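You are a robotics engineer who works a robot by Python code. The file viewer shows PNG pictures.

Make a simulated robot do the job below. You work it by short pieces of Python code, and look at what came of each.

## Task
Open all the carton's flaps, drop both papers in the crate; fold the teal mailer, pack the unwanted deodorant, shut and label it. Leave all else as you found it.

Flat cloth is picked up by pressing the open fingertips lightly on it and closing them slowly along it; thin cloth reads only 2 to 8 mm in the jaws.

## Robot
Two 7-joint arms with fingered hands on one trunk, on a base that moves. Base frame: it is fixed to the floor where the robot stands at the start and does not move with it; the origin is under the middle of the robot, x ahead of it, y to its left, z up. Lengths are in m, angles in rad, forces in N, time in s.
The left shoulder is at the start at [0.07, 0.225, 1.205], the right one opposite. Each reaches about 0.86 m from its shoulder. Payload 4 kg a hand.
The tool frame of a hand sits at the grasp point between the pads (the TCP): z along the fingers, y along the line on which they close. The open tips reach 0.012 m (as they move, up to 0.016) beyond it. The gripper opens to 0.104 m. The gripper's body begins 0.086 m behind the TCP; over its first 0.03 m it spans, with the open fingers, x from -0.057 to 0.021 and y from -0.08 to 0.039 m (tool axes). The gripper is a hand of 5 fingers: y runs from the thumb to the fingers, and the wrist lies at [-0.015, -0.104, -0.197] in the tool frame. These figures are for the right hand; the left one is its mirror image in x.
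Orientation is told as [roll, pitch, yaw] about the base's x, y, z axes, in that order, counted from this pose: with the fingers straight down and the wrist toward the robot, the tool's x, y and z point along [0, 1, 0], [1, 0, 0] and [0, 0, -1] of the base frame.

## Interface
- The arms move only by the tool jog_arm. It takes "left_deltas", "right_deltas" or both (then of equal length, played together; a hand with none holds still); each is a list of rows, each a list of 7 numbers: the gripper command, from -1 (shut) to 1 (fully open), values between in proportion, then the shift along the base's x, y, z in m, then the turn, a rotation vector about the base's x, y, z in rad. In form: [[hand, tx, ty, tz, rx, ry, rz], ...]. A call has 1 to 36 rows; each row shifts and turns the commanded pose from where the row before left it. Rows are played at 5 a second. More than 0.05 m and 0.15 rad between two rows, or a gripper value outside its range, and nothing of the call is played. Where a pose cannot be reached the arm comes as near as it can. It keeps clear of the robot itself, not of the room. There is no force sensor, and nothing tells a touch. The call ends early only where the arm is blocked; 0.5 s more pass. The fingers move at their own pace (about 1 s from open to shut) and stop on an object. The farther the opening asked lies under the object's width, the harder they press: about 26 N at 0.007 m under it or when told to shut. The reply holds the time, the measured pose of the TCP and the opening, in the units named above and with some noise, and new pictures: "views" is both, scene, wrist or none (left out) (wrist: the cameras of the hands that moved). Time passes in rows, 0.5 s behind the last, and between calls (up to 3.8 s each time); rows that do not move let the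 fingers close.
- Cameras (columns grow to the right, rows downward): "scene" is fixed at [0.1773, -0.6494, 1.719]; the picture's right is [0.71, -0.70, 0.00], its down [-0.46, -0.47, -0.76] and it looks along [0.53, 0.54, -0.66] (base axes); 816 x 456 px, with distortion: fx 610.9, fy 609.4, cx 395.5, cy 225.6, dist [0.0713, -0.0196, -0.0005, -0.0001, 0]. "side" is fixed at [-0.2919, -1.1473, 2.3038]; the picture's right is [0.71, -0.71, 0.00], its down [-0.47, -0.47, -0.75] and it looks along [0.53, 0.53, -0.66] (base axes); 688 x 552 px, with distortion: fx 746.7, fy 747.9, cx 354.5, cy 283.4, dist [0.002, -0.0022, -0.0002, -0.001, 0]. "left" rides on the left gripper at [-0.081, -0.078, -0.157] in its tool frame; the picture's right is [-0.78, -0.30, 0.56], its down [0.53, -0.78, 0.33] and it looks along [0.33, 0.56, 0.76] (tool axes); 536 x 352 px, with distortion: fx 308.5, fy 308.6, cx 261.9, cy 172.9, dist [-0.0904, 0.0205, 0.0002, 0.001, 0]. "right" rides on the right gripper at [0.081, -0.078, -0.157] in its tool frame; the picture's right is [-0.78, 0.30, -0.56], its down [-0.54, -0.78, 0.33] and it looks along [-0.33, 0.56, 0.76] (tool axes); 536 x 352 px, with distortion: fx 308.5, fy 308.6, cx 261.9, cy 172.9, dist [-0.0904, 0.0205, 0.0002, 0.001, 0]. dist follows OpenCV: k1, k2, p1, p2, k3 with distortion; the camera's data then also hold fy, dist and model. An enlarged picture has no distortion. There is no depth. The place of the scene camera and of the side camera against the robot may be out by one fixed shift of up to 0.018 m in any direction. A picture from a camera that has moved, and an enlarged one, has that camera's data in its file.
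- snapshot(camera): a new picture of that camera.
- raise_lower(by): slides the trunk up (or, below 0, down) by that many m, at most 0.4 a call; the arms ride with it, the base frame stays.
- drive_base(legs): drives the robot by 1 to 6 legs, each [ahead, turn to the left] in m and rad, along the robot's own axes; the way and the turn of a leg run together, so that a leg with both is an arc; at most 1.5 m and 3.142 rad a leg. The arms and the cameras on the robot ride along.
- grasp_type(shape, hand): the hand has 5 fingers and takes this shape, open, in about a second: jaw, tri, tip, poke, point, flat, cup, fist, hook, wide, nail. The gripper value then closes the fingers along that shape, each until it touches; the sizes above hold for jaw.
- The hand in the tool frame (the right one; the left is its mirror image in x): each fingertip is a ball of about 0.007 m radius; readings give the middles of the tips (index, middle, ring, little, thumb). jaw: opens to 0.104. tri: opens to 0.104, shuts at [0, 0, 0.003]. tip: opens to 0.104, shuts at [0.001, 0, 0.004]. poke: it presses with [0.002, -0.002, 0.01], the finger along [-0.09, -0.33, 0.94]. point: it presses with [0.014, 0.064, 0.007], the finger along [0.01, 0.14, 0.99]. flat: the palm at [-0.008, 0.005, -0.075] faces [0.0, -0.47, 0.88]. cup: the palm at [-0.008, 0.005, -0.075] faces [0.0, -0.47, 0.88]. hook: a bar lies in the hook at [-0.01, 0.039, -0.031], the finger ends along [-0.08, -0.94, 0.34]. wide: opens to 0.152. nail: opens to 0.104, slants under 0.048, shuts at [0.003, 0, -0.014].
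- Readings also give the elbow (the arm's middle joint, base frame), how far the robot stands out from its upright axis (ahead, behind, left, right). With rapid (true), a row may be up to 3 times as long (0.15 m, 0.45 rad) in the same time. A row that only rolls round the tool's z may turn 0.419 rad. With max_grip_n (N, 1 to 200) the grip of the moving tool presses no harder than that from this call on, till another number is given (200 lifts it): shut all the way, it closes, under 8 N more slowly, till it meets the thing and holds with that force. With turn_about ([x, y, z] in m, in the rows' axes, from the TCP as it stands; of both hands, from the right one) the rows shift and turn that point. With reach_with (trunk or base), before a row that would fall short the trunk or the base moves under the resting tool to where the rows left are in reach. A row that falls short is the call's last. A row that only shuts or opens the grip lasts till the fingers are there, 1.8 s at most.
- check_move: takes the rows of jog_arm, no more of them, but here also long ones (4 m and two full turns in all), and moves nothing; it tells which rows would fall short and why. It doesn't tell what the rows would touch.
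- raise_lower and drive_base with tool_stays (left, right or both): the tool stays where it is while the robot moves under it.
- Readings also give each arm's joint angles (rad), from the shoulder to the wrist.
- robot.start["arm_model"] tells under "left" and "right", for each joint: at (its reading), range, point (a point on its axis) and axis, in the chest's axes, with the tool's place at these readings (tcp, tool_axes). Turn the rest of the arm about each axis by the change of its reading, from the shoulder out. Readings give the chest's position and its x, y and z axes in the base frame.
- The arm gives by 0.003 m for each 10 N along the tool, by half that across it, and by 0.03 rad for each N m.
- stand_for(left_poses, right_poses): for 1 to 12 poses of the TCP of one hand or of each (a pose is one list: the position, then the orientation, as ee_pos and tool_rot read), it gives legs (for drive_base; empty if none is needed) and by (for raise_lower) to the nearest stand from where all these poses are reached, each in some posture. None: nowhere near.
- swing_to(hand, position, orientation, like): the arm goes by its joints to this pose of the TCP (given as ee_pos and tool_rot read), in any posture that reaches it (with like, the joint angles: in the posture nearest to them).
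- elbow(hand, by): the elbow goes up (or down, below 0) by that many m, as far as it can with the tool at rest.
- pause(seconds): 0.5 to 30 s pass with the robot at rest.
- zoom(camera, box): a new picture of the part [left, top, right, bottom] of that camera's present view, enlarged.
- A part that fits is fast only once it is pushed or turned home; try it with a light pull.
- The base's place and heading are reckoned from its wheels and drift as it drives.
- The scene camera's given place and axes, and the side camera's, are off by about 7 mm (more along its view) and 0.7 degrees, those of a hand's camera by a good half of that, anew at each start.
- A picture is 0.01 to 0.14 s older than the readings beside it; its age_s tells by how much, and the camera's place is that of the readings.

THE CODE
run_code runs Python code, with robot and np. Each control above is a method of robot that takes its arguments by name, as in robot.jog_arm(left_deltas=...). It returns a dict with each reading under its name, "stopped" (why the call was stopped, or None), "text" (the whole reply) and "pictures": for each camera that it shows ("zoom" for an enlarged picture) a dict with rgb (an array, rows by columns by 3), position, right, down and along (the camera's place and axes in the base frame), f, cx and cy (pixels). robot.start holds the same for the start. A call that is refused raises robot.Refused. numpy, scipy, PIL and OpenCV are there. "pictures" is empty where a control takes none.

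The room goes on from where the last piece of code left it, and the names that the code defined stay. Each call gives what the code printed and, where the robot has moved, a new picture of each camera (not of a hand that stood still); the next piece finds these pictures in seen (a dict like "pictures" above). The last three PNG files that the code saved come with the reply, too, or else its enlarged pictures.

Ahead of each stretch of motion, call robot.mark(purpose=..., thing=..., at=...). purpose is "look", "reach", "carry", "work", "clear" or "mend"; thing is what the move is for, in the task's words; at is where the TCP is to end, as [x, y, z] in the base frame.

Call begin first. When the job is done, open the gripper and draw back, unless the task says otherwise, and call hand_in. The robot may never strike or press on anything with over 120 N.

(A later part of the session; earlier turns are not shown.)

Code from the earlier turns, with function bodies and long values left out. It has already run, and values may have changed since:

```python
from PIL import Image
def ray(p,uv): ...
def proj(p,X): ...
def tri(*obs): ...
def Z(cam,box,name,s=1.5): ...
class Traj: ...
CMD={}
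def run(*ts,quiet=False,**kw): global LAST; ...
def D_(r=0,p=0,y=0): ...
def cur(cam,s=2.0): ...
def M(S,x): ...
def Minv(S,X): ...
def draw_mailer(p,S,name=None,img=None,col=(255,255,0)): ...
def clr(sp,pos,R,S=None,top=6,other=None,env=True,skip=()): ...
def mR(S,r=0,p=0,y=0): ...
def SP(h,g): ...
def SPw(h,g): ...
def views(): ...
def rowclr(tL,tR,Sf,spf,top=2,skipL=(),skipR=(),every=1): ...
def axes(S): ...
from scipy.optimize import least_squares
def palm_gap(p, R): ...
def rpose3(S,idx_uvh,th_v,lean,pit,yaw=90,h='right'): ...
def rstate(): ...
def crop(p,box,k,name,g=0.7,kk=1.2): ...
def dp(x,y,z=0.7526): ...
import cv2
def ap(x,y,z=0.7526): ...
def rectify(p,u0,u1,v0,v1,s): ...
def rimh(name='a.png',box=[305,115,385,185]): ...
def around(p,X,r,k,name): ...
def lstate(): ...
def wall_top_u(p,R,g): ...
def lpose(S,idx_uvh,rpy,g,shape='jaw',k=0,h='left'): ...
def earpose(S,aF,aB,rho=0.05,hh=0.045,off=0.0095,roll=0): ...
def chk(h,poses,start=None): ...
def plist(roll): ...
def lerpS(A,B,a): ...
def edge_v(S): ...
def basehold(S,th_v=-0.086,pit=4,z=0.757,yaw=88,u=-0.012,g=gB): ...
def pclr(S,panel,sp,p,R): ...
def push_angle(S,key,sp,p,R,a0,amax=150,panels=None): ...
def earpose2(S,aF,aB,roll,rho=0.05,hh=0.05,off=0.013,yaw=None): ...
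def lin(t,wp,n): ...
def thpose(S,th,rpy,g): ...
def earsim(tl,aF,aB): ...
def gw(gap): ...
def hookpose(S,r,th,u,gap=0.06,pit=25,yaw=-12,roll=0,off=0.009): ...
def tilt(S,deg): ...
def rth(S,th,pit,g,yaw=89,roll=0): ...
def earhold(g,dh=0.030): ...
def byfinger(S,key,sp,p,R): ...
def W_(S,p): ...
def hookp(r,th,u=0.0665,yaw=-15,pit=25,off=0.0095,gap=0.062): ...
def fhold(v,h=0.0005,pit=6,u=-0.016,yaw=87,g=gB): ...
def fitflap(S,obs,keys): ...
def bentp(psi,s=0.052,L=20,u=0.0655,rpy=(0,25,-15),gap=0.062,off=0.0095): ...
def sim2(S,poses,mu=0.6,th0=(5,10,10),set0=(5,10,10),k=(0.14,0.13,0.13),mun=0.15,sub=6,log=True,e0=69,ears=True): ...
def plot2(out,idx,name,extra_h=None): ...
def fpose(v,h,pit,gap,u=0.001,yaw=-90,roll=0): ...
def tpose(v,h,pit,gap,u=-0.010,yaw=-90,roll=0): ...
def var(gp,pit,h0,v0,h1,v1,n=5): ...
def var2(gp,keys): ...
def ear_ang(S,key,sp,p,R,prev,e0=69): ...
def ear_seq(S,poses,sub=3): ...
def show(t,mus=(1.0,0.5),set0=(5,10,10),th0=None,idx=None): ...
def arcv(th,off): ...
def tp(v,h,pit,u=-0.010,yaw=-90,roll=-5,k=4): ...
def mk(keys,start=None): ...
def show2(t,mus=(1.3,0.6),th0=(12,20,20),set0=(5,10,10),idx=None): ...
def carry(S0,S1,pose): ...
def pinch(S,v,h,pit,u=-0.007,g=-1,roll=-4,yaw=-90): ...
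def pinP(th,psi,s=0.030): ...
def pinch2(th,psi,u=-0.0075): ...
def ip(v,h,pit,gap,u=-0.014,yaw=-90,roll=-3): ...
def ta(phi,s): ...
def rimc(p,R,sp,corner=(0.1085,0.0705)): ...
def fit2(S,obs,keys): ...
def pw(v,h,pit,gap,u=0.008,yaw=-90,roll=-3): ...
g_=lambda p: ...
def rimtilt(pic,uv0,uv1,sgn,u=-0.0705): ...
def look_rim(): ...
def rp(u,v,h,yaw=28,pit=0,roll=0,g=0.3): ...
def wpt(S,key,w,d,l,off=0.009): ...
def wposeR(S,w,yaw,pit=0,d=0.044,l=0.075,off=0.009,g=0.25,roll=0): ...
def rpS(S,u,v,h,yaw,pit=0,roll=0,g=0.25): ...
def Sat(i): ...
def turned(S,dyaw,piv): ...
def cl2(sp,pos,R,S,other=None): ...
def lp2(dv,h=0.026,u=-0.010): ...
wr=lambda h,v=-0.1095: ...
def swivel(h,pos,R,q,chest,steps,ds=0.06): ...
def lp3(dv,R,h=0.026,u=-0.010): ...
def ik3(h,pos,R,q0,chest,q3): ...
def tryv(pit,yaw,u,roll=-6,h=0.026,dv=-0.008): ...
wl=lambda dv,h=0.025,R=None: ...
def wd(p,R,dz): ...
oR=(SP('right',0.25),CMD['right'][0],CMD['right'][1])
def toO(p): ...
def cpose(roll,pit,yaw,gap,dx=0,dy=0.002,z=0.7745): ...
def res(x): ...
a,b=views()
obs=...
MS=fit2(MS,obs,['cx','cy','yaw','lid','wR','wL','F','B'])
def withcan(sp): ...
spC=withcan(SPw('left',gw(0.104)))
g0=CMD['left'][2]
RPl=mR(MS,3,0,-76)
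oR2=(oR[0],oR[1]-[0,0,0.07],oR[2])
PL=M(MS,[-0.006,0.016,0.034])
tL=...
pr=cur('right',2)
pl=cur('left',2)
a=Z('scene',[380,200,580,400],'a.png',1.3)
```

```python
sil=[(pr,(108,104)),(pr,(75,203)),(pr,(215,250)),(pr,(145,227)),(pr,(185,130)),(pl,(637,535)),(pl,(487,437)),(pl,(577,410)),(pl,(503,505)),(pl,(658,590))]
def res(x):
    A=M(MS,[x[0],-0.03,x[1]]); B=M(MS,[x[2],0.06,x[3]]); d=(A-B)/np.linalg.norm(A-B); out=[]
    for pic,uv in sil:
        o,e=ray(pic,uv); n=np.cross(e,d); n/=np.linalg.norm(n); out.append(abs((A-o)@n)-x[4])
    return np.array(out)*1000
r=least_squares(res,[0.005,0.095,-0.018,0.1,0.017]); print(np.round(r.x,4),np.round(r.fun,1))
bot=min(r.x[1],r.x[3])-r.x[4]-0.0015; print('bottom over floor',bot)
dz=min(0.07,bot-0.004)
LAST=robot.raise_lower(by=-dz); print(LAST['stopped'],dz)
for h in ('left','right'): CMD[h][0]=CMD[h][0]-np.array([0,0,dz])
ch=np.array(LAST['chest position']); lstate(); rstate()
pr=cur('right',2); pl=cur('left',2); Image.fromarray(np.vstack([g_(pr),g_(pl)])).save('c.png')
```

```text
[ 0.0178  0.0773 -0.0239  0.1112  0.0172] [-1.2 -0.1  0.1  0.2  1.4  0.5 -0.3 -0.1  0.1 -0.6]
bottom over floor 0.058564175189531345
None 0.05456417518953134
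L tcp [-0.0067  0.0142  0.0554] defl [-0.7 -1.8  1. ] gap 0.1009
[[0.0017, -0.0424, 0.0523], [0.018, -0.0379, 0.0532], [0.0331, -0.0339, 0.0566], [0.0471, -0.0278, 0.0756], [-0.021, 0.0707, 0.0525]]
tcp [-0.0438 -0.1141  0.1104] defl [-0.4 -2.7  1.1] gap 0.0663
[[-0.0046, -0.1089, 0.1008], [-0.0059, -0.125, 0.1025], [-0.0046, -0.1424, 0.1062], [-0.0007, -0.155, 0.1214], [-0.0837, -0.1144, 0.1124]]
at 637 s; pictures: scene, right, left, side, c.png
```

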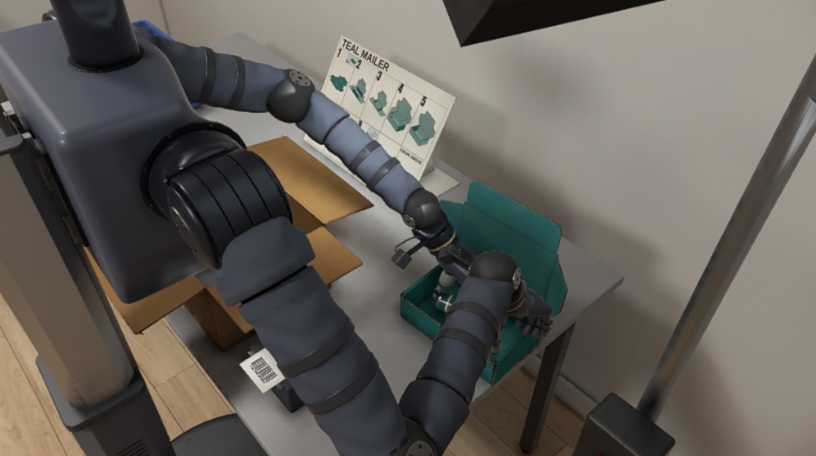

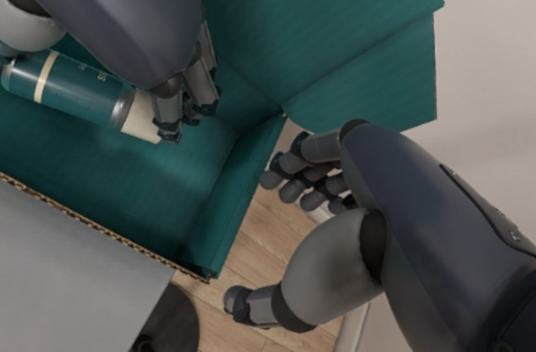

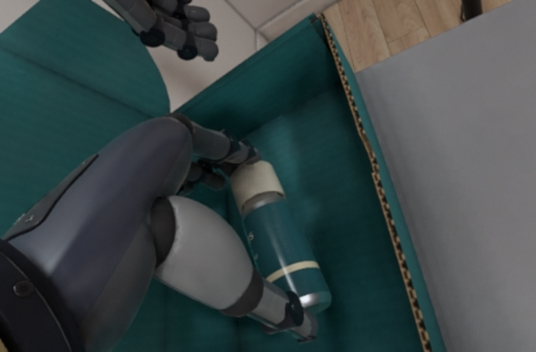

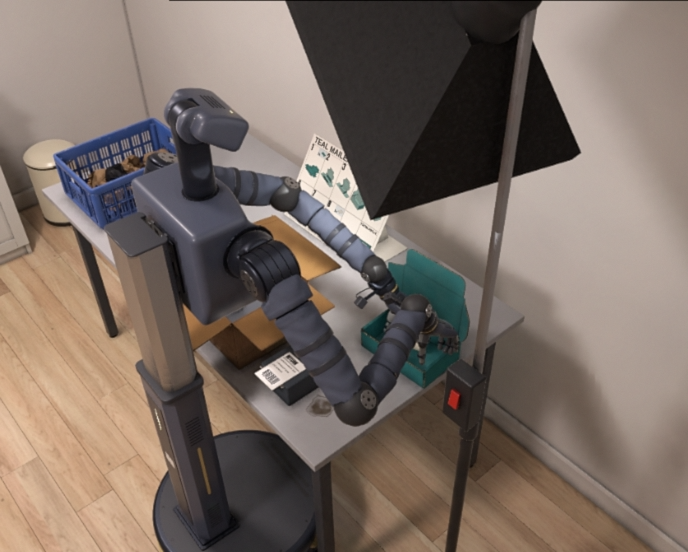

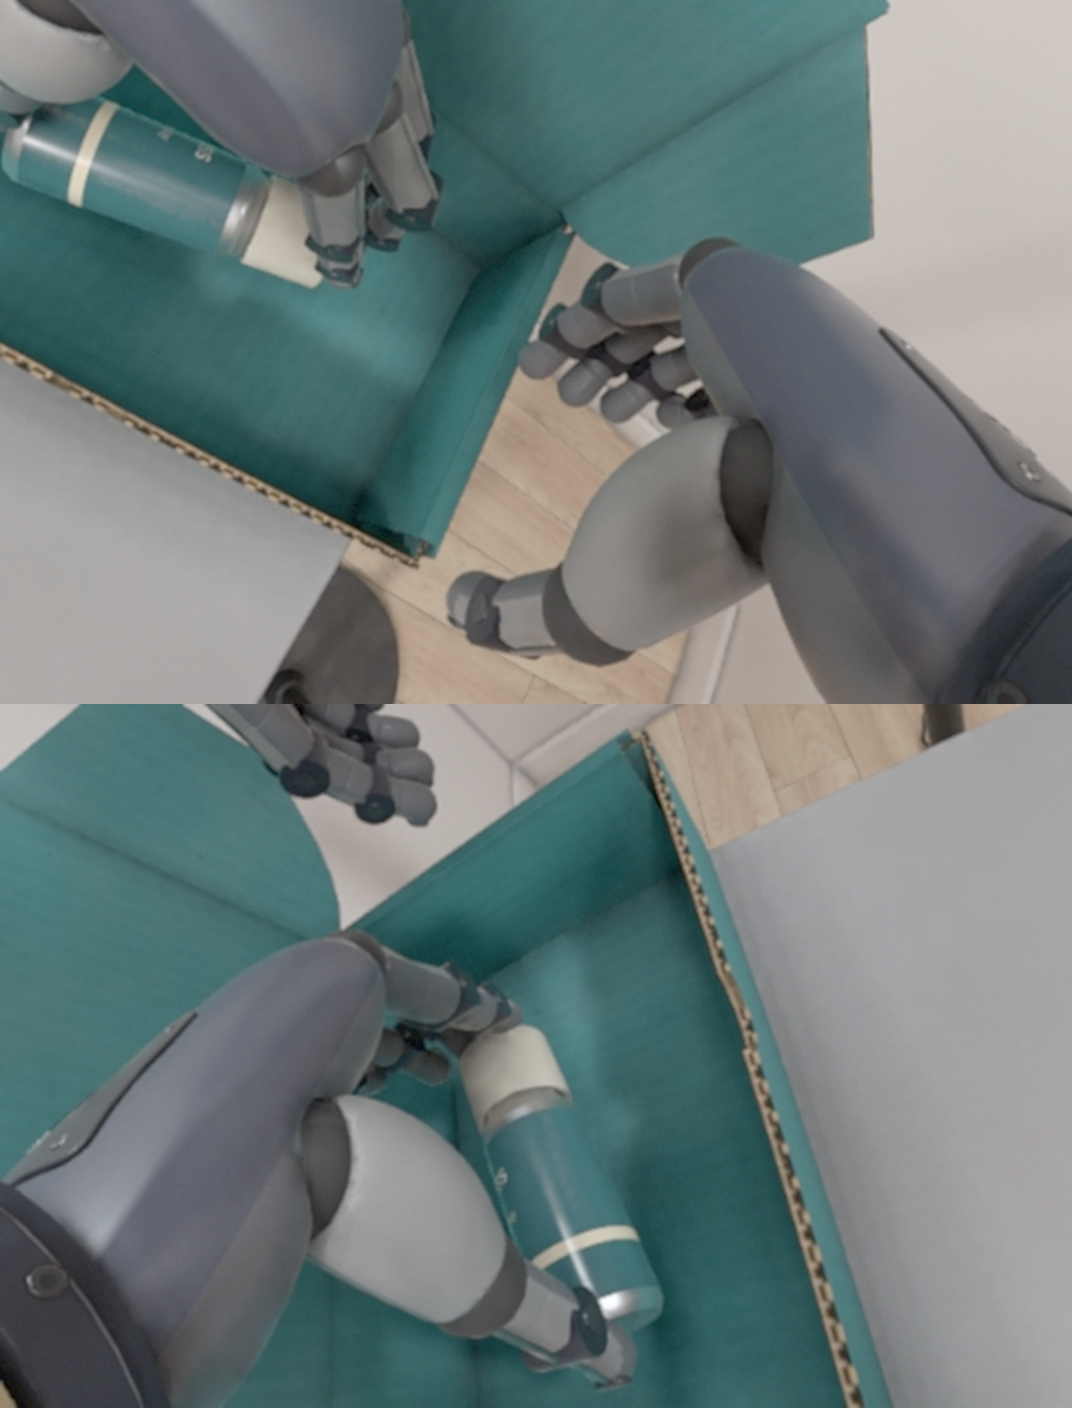

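```python
X,e=tri((pr,(203,152)),(pl,(503,477))); print(np.round(Minv(MS,X),4),e)
X,e=tri((pr,(166,132)),(pl,(512,514))); print(np.round(Minv(MS,X),4),e)
p0,R0l,g0=CMD['left']
tL=Traj('left'); lin(tL,(p0+[0.001,0.001,-0.017],R0l,g0),2); lin(tL,(p0+[0.001,0.001,-0.026],R0l,g0),2)
x=robot.check_move(left_deltas=tL.rows())['text']; print(x[:100])
if x.startswith('every'):
    run(tL,views='none'); lstate()
    pr=cur('right',2); pl=cur('left',2); Image.fromarray(np.vstack([g_(pr),g_(pl)])).save('c.png')
```

```text
[0.0008 0.0178 0.0631] [0.0003, 0.0003]
[-0.0016  0.0298  0.0638] [0.0005, 0.0005]
every row is in reach
left fingertips at the last pose, as now bent (base frame): [[0.829, -0.235, 0
TEXT: ["left joints allow a turn about the tool's z of: [0.0, 0.0]"]
t 637.8 stopped None chest [0.3453, 0.0571, 1.2918] base [0.3462, 0.0576, -0.084]
  left wide pos [0.8199, -0.1785, 0.7827] rpy [  3.3  -0.9 -74.6] gap 0.0978 err mm [-0.2 -2.   3. ] deg [-0.8 -0.5 -0.2]
    q [1.016, -0.14, -1.817, 0.918, 1.107, -0.471, 0.042] elbow [0.7037, 0.1874, 1.1189]
L tcp [-0.0052  0.015   0.0314] defl [-0.2 -2.   3. ] gap 0.0978
[[0.0024, -0.0406, 0.0284], [0.0191, -0.0359, 0.0284], [0.0345, -0.0333, 0.0329], [0.0485, -0.0271, 0.0519], [-0.0188, 0.0741, 0.0295]]
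at 638 s; pictures: scene, left, side, c.png
```

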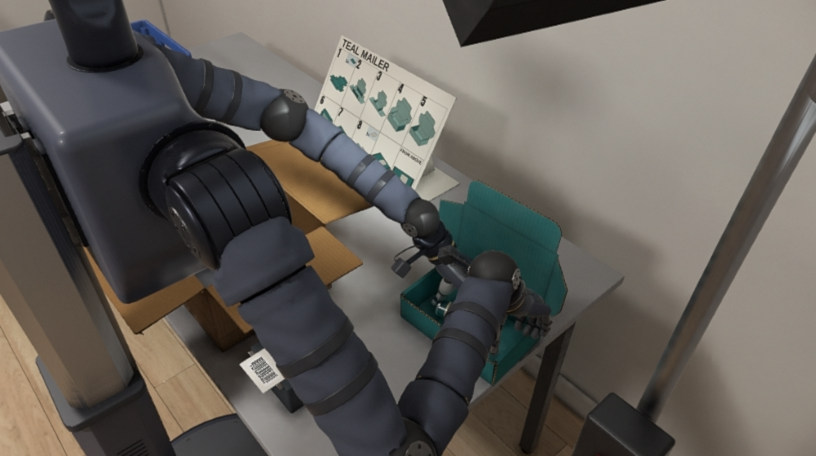

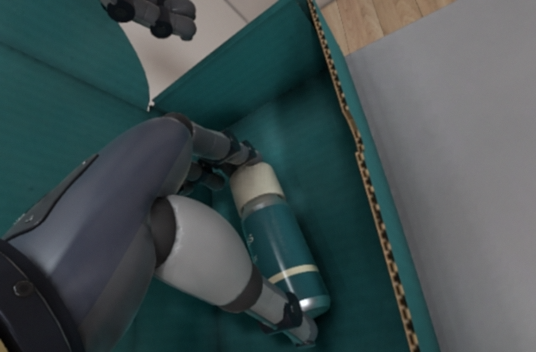

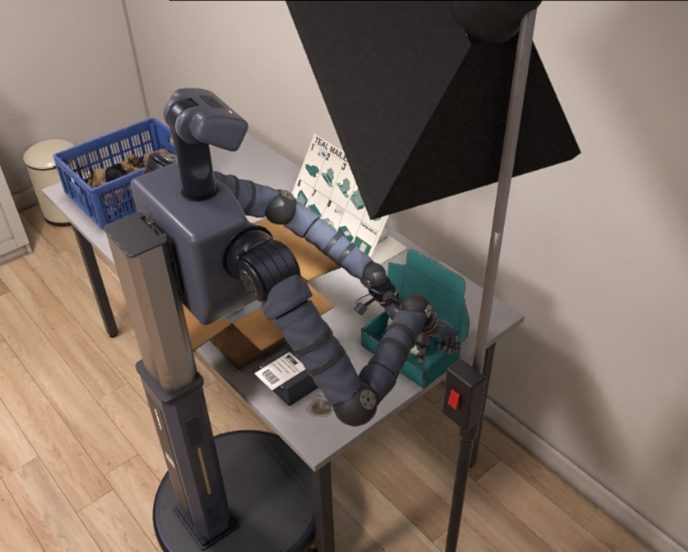

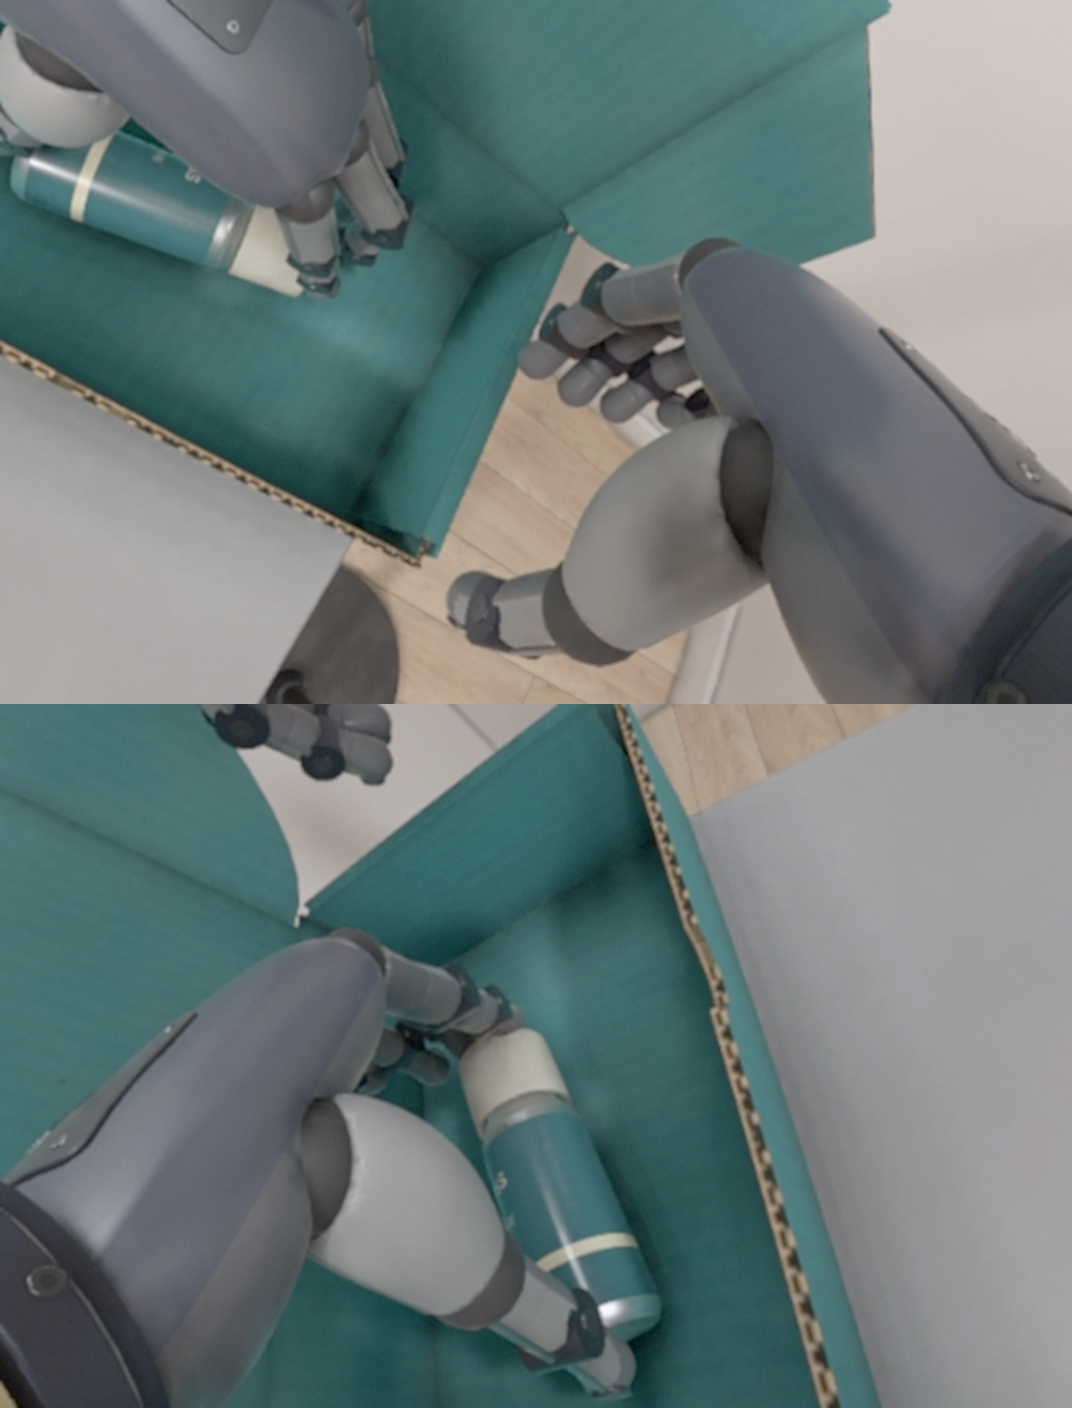

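```python
CMD['right'][0]=CMD['right'][0]+np.array([-0.0004,-0.002,0.001]); CMD['left'][0]=CMD['left'][0]+np.array([-0.0007,-0.0015,0.001])
S4={**MS,'cy':MS['cy']+0.022}
def wposeL(S,w,d,l,rpy=(-28,5,-12),gap=0.06,off=0.0085): return lpose(S,wpt(S,'wL',w,d,l,off),rpy,gw(gap),'wide',k=0)
for w_,d_ in ((0,0.05),(20,0.0475),(45,0.0445),(75,0.041),(96,0.038)):
  for rpy in ((-28,5,-12),(-20,5,-12)):
    ps=wposeL(S4,w_,d_,0.072,rpy); print(w_,rpy,np.round(Minv(S4,ps[0]),3),clr(SPw('left',ps[2]),ps[0],ps[1],{**S4,'wL':w_},top=6,skip=('table',)))
```

```text
0 (-28, 5, -12) [0.058 0.169 0.142] 0.5 wL idx3- | 5.3 wL mid3- | 6.2 wL idx2- | 9.7 wL idxN- | 10.0 wL idx1- | 11.6 wL midN-
0 (-20, 5, -12) [0.058 0.169 0.143] 0.5 wL idx3- | 5.8 wL idx2- | 6.0 wL mid3- | 7.0 wL idx1- | 9.9 wL idxN- | 12.2 wL midN-
20 (-28, 5, -12) [0.041 0.166 0.144] 0.5 wL idx3- | 7.2 wL idx2- | 7.2 wL idxN- | 8.5 wL mid3- | 13.2 wL idx1- | 13.7 wL midN-
20 (-20, 5, -12) [0.041 0.166 0.145] 0.5 wL idx3- | 6.2 wL idx2- | 7.6 wL idxN- | 9.1 wL mid3- | 9.7 wL idx1- | 14.8 wL midN-
45 (-28, 5, -12) [0.024 0.156 0.145] 0.5 wL idx3- | 3.9 wL idxN- | 7.0 wL idx2- | 12.9 wL mid3- | 15.3 wL midN- | 16.1 wL idx1-
45 (-20, 5, -12) [0.024 0.156 0.146] 0.5 wL idx3- | 4.6 wL idxN- | 5.4 wL idx2- | 11.6 wL idx1- | 13.8 wL mid3- | 17.0 wL midN-
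75 (-28, 5, -12) [0.012 0.138 0.146] 0.5 wL idx3- | 0.7 wL idxN- | 4.8 wL idx2- | 14.2 wL idx1- | 15.0 wL midN- | 15.4 wL mid3-
75 (-20, 5, -12) [0.012 0.138 0.147] 0.5 wL idx3- | 1.5 wL idxN- | 2.8 wL idx2- | 8.9 wL idx1- | 16.4 wL mid3- | 17.0 wL midN-
96 (-28, 5, -12) [0.011 0.123 0.146] -0.7 wL idxN- | 0.5 wL idx3- | 2.2 wL idx2- | 10.3 wL idx1- | 13.4 wL midN- | 14.7 wL mid3-
96 (-20, 5, -12) [0.011 0.123 0.147] 0.1 wL idxN- | 0.3 wL idx2- | 0.5 wL idx3- | 5.2 wL idx1- | 15.0 wL mid2- | 15.2 wL midN-
at 638 s; pictures: none, as the robot has not moved
```

```python
def wS(S,w,al): return {**S,'wL':w,'wR':w,'B':89.5,'lid':al+0.5}
def wpose(h,S,w,al,d,l,rpy,gap,off=0.0085):
    key='wL' if h=='left' else 'wR'; T=wS(S,w,al) if al is not None else {**S,key:w}
    if h=='right': rpy=(-rpy[0],rpy[1],-rpy[2])
    return lpose(S,wpt(T,key,w,d,l,off),rpy,gw(gap) if h=='left' else gap/0.052-1,'wide' if h=='left' else 'jaw',k=0,h=h)
for gap in (0.008,0.035):
  for rpy in ((-24,5,0),(-24,5,10),(-28,5,18),(-24,-10,10)):
    for al in (0,52):
        ps=wpose('left',S4,96,al,0.04,0.088,rpy,gap); print(gap,rpy,al,clr(SPw('left',ps[2]),ps[0],ps[1],wS(S4,96,al),top=5,skip=('table',)))
```

```text
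0.008 (-24, 5, 0) 0 0.2 wL idxN- | 0.5 wL idx3- | 2.2 wL idx2- | 8.6 wL idx1- | 8.8 wL th3-
0.008 (-24, 5, 0) 52 0.5 wL idx3- | 0.9 wL idxN- | 1.6 wL idx2- | 6.0 L midN- | 6.0 L1 midN-
0.008 (-24, 5, 10) 0 0.5 wL idx3- | 0.7 wL idxN- | 3.9 wL idx2- | 5.4 wL th3- | 7.4 wL th2-
0.008 (-24, 5, 10) 52 0.5 wL idx3- | 1.3 wL th2- | 1.5 wL idxN- | 3.2 wL idx2- | 3.3 wL th3-
0.008 (-28, 5, 18) 0 0.5 wL idx3- | 0.8 wL idxN- | 2.5 wL th3- | 5.8 wL th2- | 6.0 wL idx2-
0.008 (-28, 5, 18) 52 -1.3 wL th2- | -0.1 wL th3- | 0.5 wL idx3- | 1.5 wL idxN- | 2.8 wL thN-
0.008 (-24, -10, 10) 0 0.5 wL idx3- | 0.8 wL idxN- | 3.6 wL idx2- | 5.2 wL th3- | 9.5 wL thN-
0.008 (-24, -10, 10) 52 0.5 wL idx3- | 1.6 wL idxN- | 1.9 wL th2- | 2.7 wL idx2- | 3.7 wL th3-
0.035 (-24, 5, 0) 0 0.2 wL idxN- | 0.5 wL idx3- | 2.2 wL idx2- | 9.1 wL idx1- | 15.4 wL midN-
0.035 (-24, 5, 0) 52 0.5 wL idx3- | 0.9 wL idxN- | 1.6 wL idx2- | 5.8 L midN- | 5.8 L1 midN-
0.035 (-24, 5, 10) 0 0.5 wL idx3- | 0.7 wL idxN- | 3.9 wL idx2- | 12.3 wL idx1- | 15.6 wL midN-
0.035 (-24, 5, 10) 52 0.5 wL idx3- | 1.4 wL idxN- | 3.3 wL idx2- | 5.8 L midN- | 5.8 L1 midN-
0.035 (-28, 5, 18) 0 0.5 wL idx3- | 0.7 wL idxN- | 6.0 wL idx2- | 14.5 wL midN- | 14.9 wL mid3-
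0.035 (-28, 5, 18) 52 0.5 wL idx3- | 1.5 wL idxN- | 4.4 L midN- | 4.4 L1 midN- | 5.3 wL idx2-
0.035 (-24, -10, 10) 0 0.5 wL idx3- | 0.8 wL idxN- | 3.7 wL idx2- | 11.8 wL idx1- | 15.9 wL mid3-
0.035 (-24, -10, 10) 52 0.5 wL idx3- | 1.5 wL idxN- | 1.9 L1 thN- | 2.2 L2 thN- | 2.7 wL idx2-
at 638 s; pictures: none, as the robot has not moved
```

```python
RPY=(-23,5,12); GAPW=0.03
p0,R0l,g0=CMD['left']; gOp=gw(0.124)
tL=Traj('left'); tL.add(p0,R0l,gw(0.112)); tL.add(p0+[0,0,0.001],R0l,gOp); lin(tL,(p0+[0,0,0.022],R0l,gOp),2)
ipl=lambda uvh,rpy,gap: lpose(S4,uvh,rpy,gw(gap),'wide',k=0)
E_=wpose('left',S4,0,None,0.05,0.075,RPY,GAPW,off=0.013)
tL.via([(p0+[-0.003,0.012,0.085],mR(MS,0,0,-66),gw(0.11)),ipl((0.018,0.11,0.168),(-10,3,-30),0.06),ipl((0.06,0.192,0.175),(-19,5,-4),0.035),ipl((0.10,0.186,0.16),(-22,5,8),0.03),E_],v=0.04,w=0.135,smooth=0.02,ease=(False,True))
wr=lambda S,h,v=-0.1115: rpS(S,-0.008,v,h,0,8,-5,0.25)
tR=Traj('right'); lin(tR,wr(MS,0.084),3); lin(tR,wr(MS,0.0725),3); tR.hold(1); lin(tR,wr(S4,0.0725,-0.1105),5); lin(tR,wr(S4,0.069),2)
Sfun=lambda i:{**MS,'cy':MS['cy']+0.022*np.clip((i-7)/5,0,1)}
rowclr(tL,tR,Sfun,{'left':lambda g:SPw('left',g),'right':lambda g:SP('right',g)},top=2,skipL=('table',),skipR=('table',),every=2)
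print(len(tL),len(tR)); tR.hold(len(tL)-len(tR))
print(robot.check_move(left_deltas=tL.rows(),right_deltas=tR.rows())['text'][:200])
```

```text
0  L 17.2 base midN+ | 18.0 base mid3+ || R 22.3 R1 idxN- | 22.3 R2 idxN-
2  L 13.6 L2 thN- | 16.9 L2 th3- || R 10.9 R1 idxN- | 10.9 R2 idxN-
4  L 13.8 L2 thN- | 17.1 L2 th3- || R 1.4 R1 idxN- | 1.5 R2 idxN+
6  L 18.3 lid litN+ | 19.1 lid lit3+ || R -3.5 R1 idx3- | -2.6 R2 idx3+
8  L 17.7 lid lit2+ | 19.2 lid litN+ || R -3.5 R1 idx3- | -2.7 R2 idx3+
10  L 23.1 wL lit2+ | 24.9 wL lit1+ || R -3.5 R1 idx3- | -2.9 R2 idx3+
12  L 20.5 wL ring2+ | 22.3 wL ring1+ || R -3.5 R1 idx3- | -3.1 R2 idx3+
14  L 20.6 wL idx2+ | 22.4 wL idx3+ || R -7.0 R1 idx3- | -4.8 R2 idx3+
16  L 17.0 wL idx3- | 18.4 wL idxN- || R -7.0 R1 idx3- | -4.8 R2 idx3+
18  L 3.5 wL mid3- | 4.4 wL idx3- || R -7.0 R1 idx3- | -4.8 R2 idx3+
18 14
every row is in reach
left fingertips at the last pose, as now bent (base frame): [[0.95, -0.006, 0.89], [0.945, 0.009, 0.883], [0.942, 0.024, 0.88], [0.936, 0.045, 0.89], [0.836, -0.026, 0.899]]
righ
at 638 s; pictures: scene, side
```

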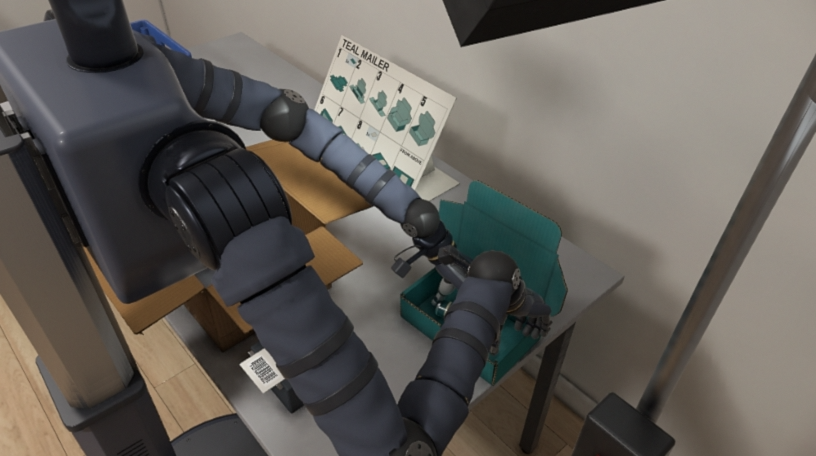

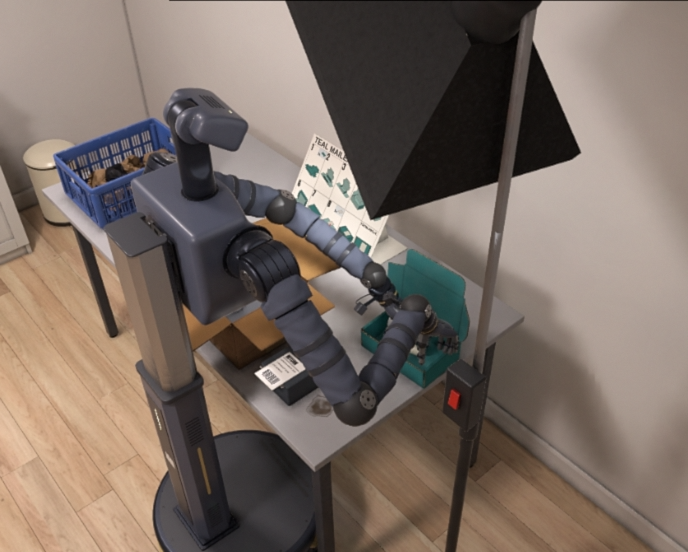

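```python
zr=Z('right',[190,170,290,290],None,1.5); im=g_(zr)
for v in (-0.1065,-0.117):
    uv=proj(zr,np.array([M(MS,[u,v,0.0699]) for u in np.linspace(-0.07,0.0,8)]))
    for x,y in uv: cv2.circle(im,(int(x),int(y)),2,(255,255,0),-1)
Image.fromarray(im).save('a.png')
```

```text
at 638 s; pictures: a.png
```

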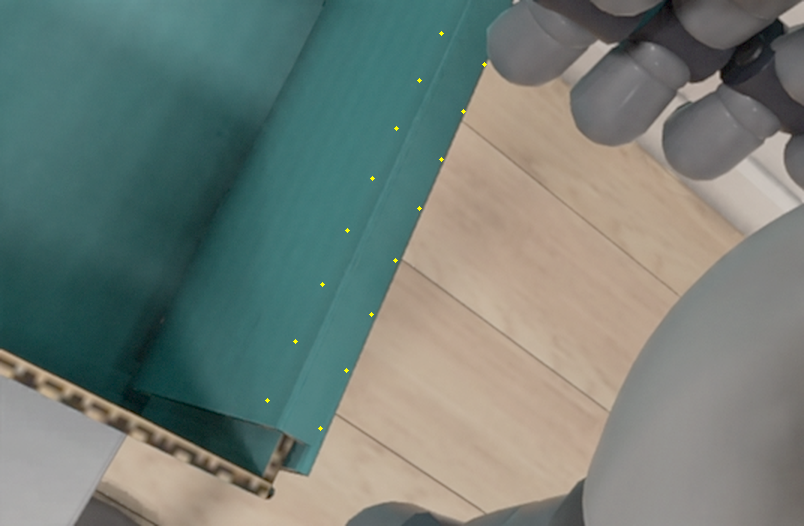

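```python
tL=Traj('left'); tL.add(p0,R0l,gw(0.112)); tL.add(p0+[0,0,0.001],R0l,gOp); lin(tL,(p0+[0,0,0.022],R0l,gOp),2)
tL.via([(p0+[-0.003,0.012,0.085],mR(MS,0,0,-66),gw(0.11)),ipl((0.018,0.11,0.168),(-10,3,-30),0.06),ipl((0.06,0.192,0.175),(-19,5,-4),0.035),ipl((0.098,0.19,0.162),(-22,5,8),0.03)],v=0.04,w=0.135,smooth=0.02,ease=(False,True))
tR=Traj('right'); lin(tR,wr(MS,0.084,-0.1125),3); lin(tR,wr(MS,0.0725,-0.1125),3); tR.hold(1); lin(tR,wr(S4,0.0725,-0.1115),5); lin(tR,wr(S4,0.069,-0.112),2)
robot.mark(purpose='clear',thing='unwanted deodorant, now in the teal mailer',at=list(map(float,tL.p[-1])))
run(tL,tR,views='none',max_grip_n=26)
a,b=views(); pr=cur('right',2); pl=cur('left',2); draw_mailer(a,S4,'a.png'); draw_mailer(b,S4,'b.png'); Image.fromarray(np.vstack([draw_mailer(pr,S4,img=g_(pr)),draw_mailer(pl,S4,img=g_(pl))])).save('c.png')
```

```text
TEXT: ["left joints allow a turn about the tool's z of: [1.047, -2.094]", "right joints allow a turn about the tool's z of: [2.094, -3.491]"]
t 642.5 stopped None chest [0.3451, 0.0574, 1.2919] base [0.3462, 0.0576, -0.084]
  left wide pos [0.8948, 0.0226, 0.9155] rpy [-21.8   4.9   9.3] gap 0.0296 err mm [-0.6 -2.  -0.9] deg [ 0.2 -0.1 -0.3]
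    q [0.775, 0.424, -1.155, 1.73, 0.365, -1.255, 1.55] elbow [0.6657, 0.3749, 1.0779]
  right jaw pos [0.7817, -0.2896, 0.8352] rpy [-5.   6.9  1.3] gap 0.0657 err mm [-0.6  0.7  5.6] deg [ 0.  -1.1 -0.4]
    q [0.056, 0.747, -0.361, 1.874, 0.447, -1.148, 0.379] elbow [0.411, -0.3936, 1.0491]
at 642 s; pictures: scene, right, left, side, a.png, b.png, c.png
```

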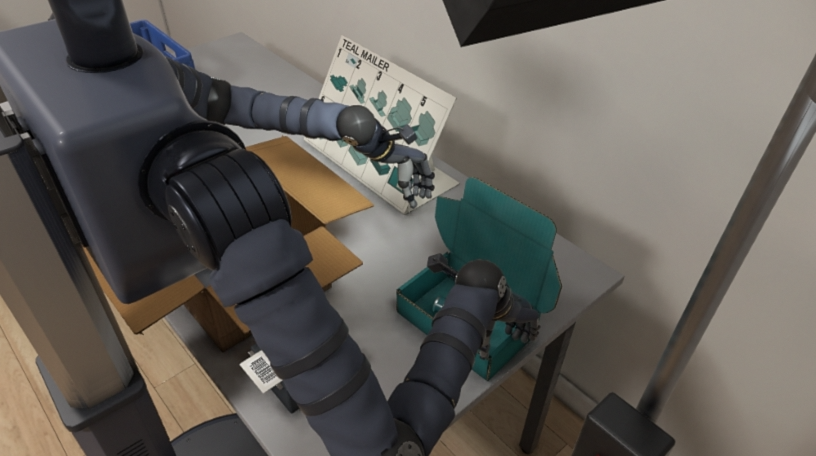

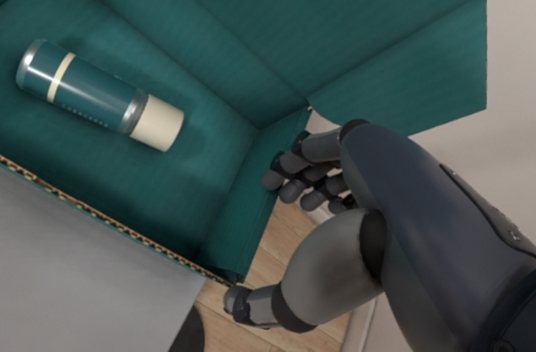

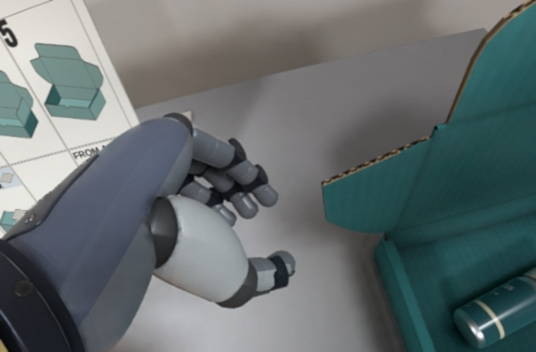

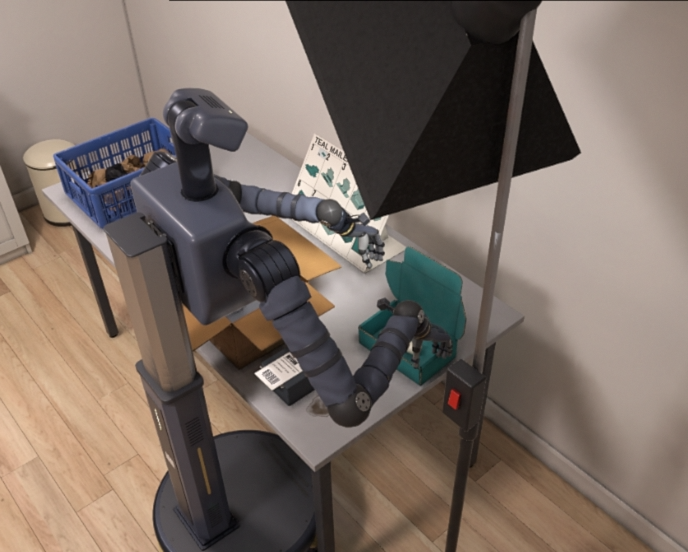

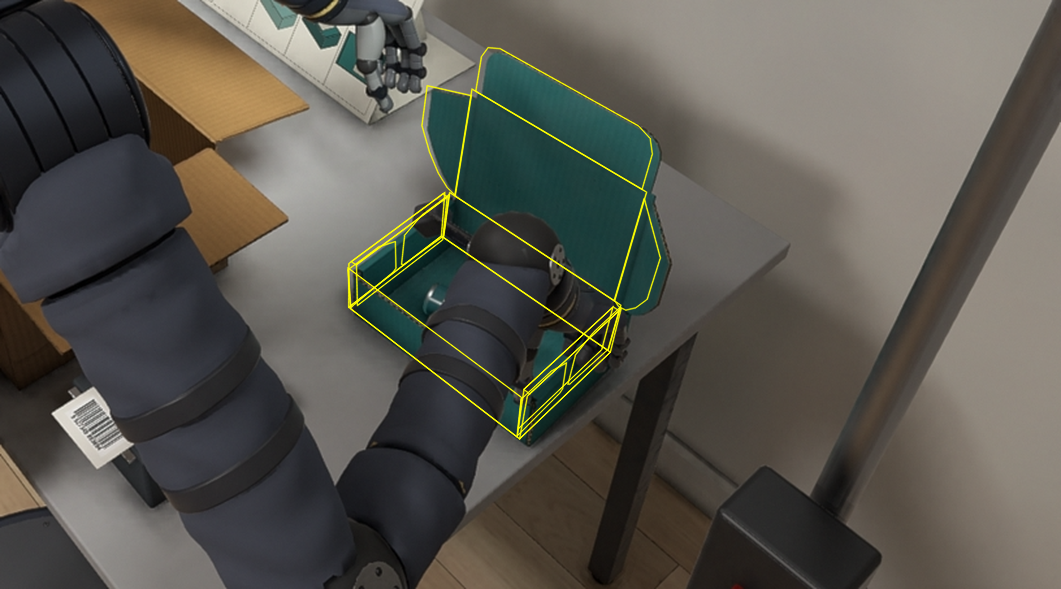

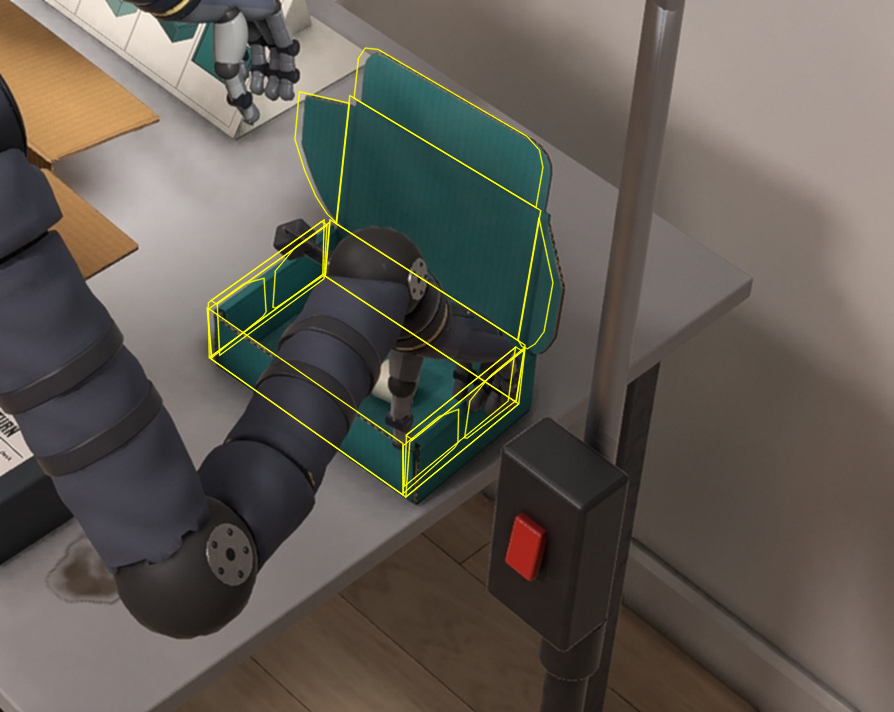

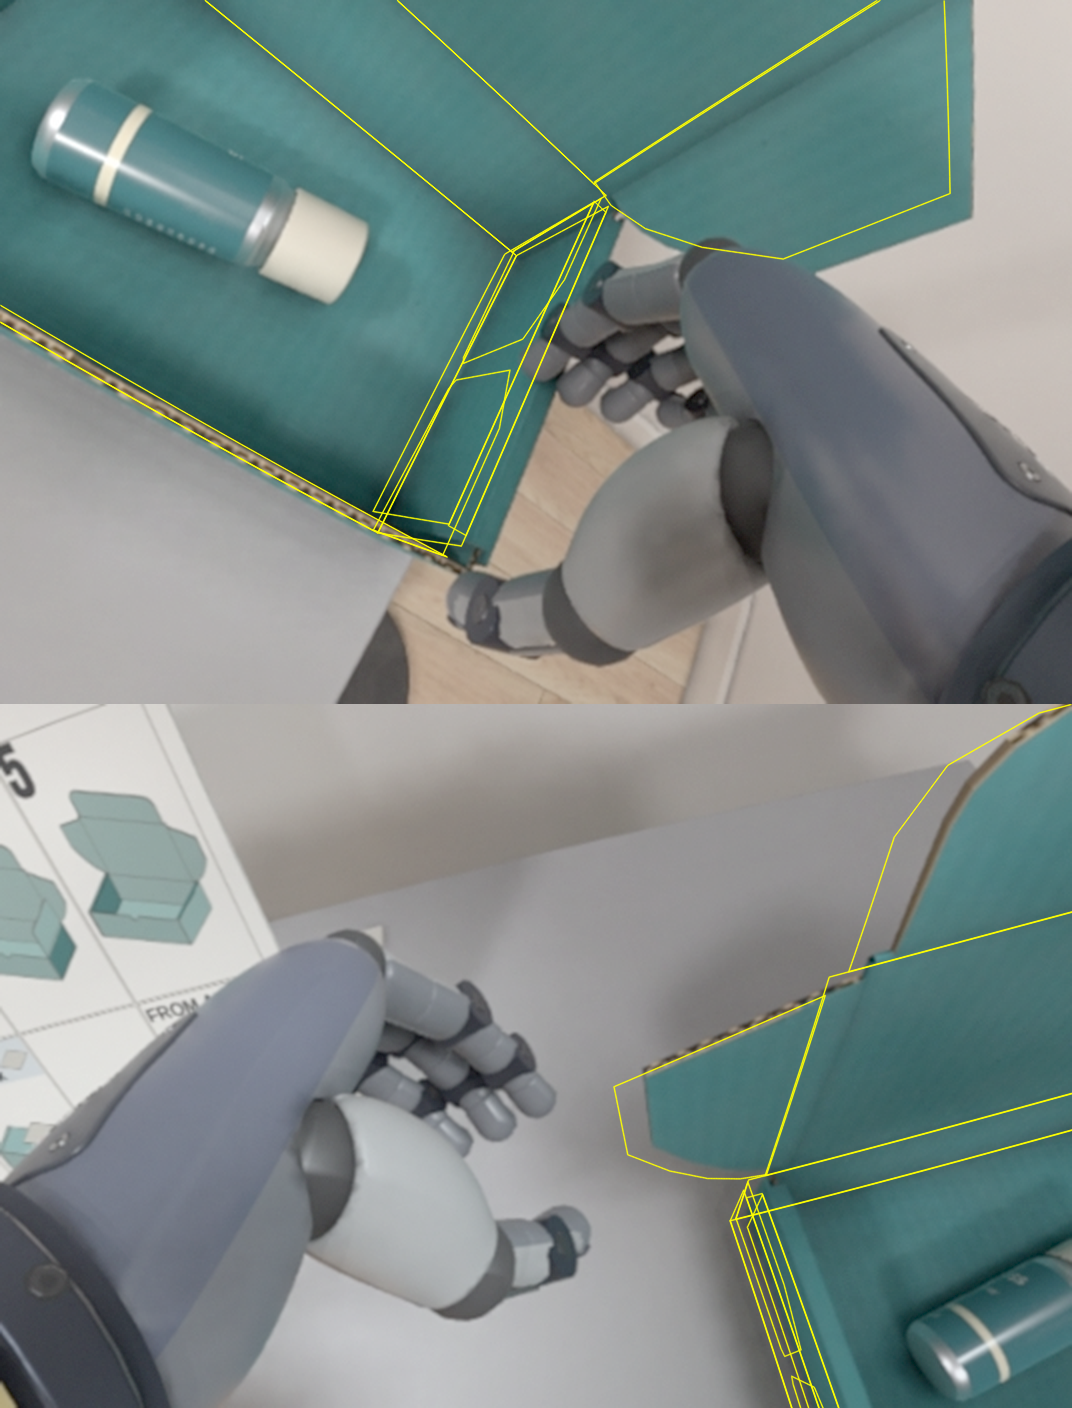

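```python
obs=[(a,(355,269),'F',0.068,-0.1125),(a,(354,312),'L',0,0.074),(a,(530,447),'R',0,-0.074),(a,(478,96),'lid',0.143,0.105),(a,(655,197),'lid',0.143,-0.105),(a,(433,89),'wL',0.058,0.115),(a,(671,265),'wR',0.058,0.115),
(b,(216,310),'F',0.068,-0.1125),(b,(217,363),'L',0,0.074),(b,(417,446),'F',0.068,0.1125),(b,(416,503),'R',0,-0.074),(b,(564,287),'wR',0.058,0.115),(b,(307,96),'wL',0.058,0.115),
(pr,(610,196),'lid',0,-0.105),(pr,(972,217),'wR',0.058,0.115),(pl,(643,370),'wL',0.058,0.115),(pl,(652,438),'wL',0.058,0.062),(pl,(871,255),'lid',0.143,0.105)]
MS=fit2(S4,obs,['cx','cy','yaw','lid','wR','wL','F','B']); print(edge_v(MS)); U_,V_,Z_=axes(MS); rstate()
zb=Z('side',[405,325,465,385],None,1.2); Image.fromarray(g_(zb)).save('b.png')
Image.fromarray(np.vstack([draw_mailer(pr,MS,img=g_(pr)),draw_mailer(pl,MS,img=g_(pl))])).save('c.png')
```

```text
{'cx': 0.8265, 'cy': -0.1815, 'yaw': 1.5416, 'lid': -1.363, 'wR': 35.7129, 'wL': -1.3794, 'F': 88.5395, 'B': 86.7395} [ 2.  1.  2. -0. -2. -3.  2. -3.  1.  0.  2.  0.  1. -2.  2.  0.  1. -1. -2.  1. -1. -0.  1.  1.  2. -0.  1.  3. -6. -2.  4. -2.  2.  1. -3.  4.]
-0.1314266139974764
tcp [-0.0477 -0.1068  0.0839] defl [-0.6  0.7  5.6] gap 0.0657
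[[-0.0083, -0.1015, 0.0749], [-0.0096, -0.1175, 0.0766], [-0.0083, -0.1349, 0.0804], [-0.0046, -0.1474, 0.0957], [-0.0876, -0.1073, 0.0852]]
at 642 s; pictures: b.png, c.png
```

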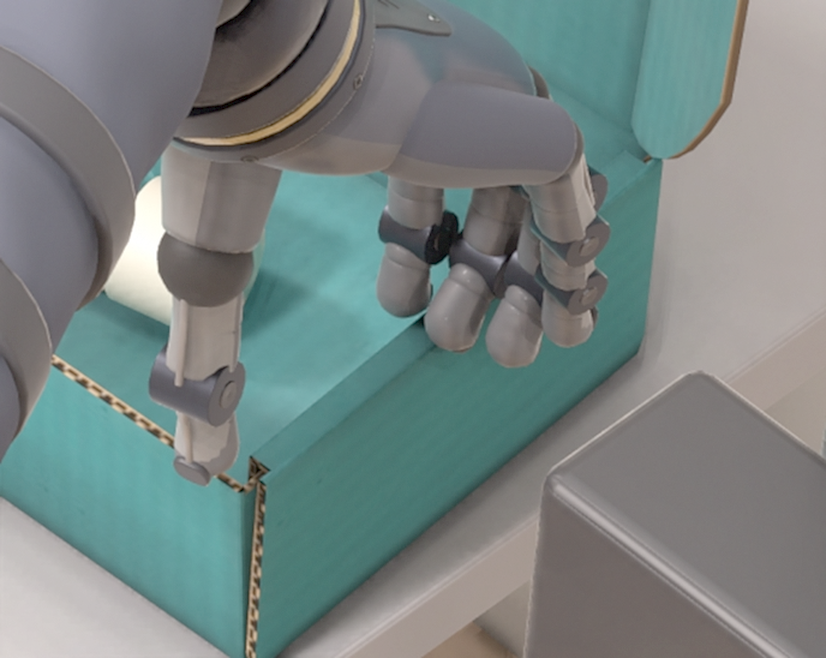

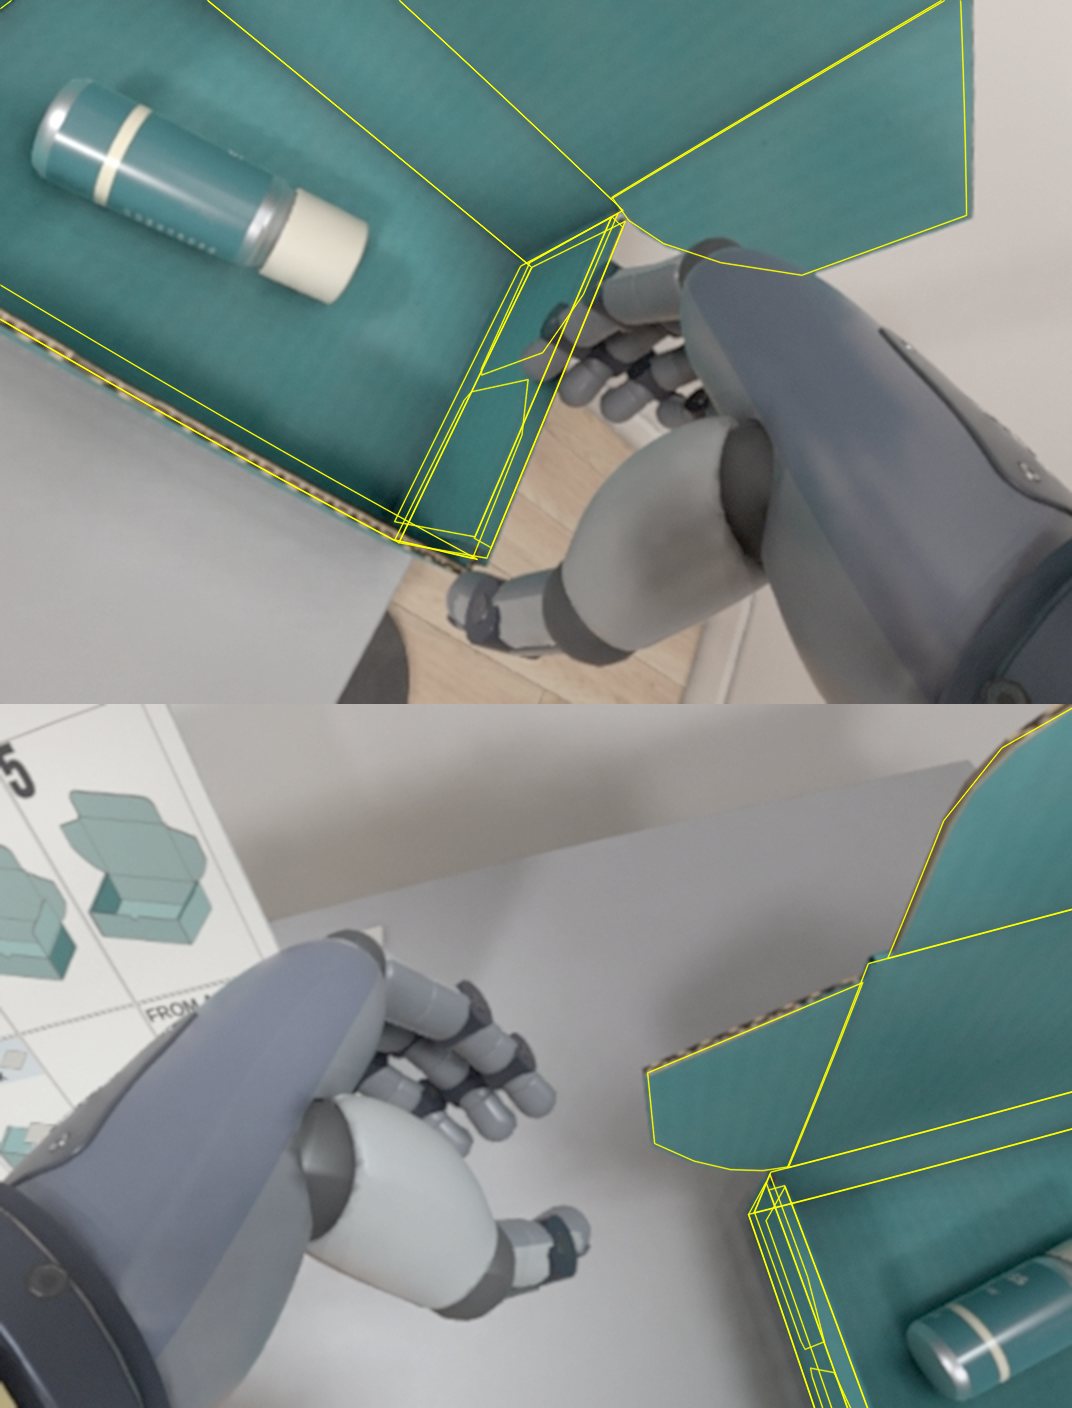

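```python
MS['F']=86.0
wp=lambda w,d,off=0.0085,l=0.075: wpose('left',MS,w,None,d,l,RPY,GAPW,off=off)
tL=Traj('left').via([wp(0,0.066,0.018,0.08),wp(0,0.05,0.012)],v=0.022,smooth=0.008,ease=(True,False))
n0=len(tL)
for w,d in ((8,0.0485),(20,0.046),(33,0.044),(46,0.0425),(58,0.0415),(69,0.0405),(78,0.04)): tL.add(*wp(w,d))
tR=Traj('right'); lin(tR,(CMD['right'][0]-[0,0,0.003],CMD['right'][1],CMD['right'][2]),2)
ws=[0]*(n0+1)+[8,20,33,46,58,69,78]
print([clr(SPw('left',g),p,R,{**MS,'wL':w},top=2,skip=('table',)) for p,R,g,w in zip(tL.p,tL.R,tL.g,ws)][1::2])
robot.mark(purpose='work',thing='teal mailer: left wing of the lid',at=list(map(float,tL.p[-1])))
run(tL,tR,views='none',quiet=True); lstate()
a,b=views(); pr=cur('right',2); pl=cur('left',2); S5={**MS,'wL':78}; draw_mailer(a,S5,'a.png'); Image.fromarray(np.vstack([draw_mailer(pr,S5,img=g_(pr)),draw_mailer(pl,S5,img=g_(pl))])).save('c.png')
```

```text
['25.6 wL idx3- | 28.8 wL idxN-', '9.4 wL idx3- | 16.5 wL mid3-', '0.5 wL idx3- | 1.4 wL mid3-', '0.5 wL idx3- | 6.0 wL mid3-', '0.5 wL idx3- | 4.4 wL idxN-', '0.5 wL idx3- | 2.3 wL idxN-']
TEXT: ["left joints allow a turn about the tool's z of: [6.283, -1.92]", "right joints allow a turn about the tool's z of: [2.269, -3.316]"]
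L tcp [0.025  0.1244 0.1487] defl [1.1 1.  0.1] gap 0.0288
[[0.0479, 0.1228, 0.1454], [0.0434, 0.1373, 0.1392], [0.0416, 0.1536, 0.1363], [0.0401, 0.1729, 0.1414], [0.0026, 0.1183, 0.1479]]
at 645 s; pictures: scene, left, side, a.png, c.png
```

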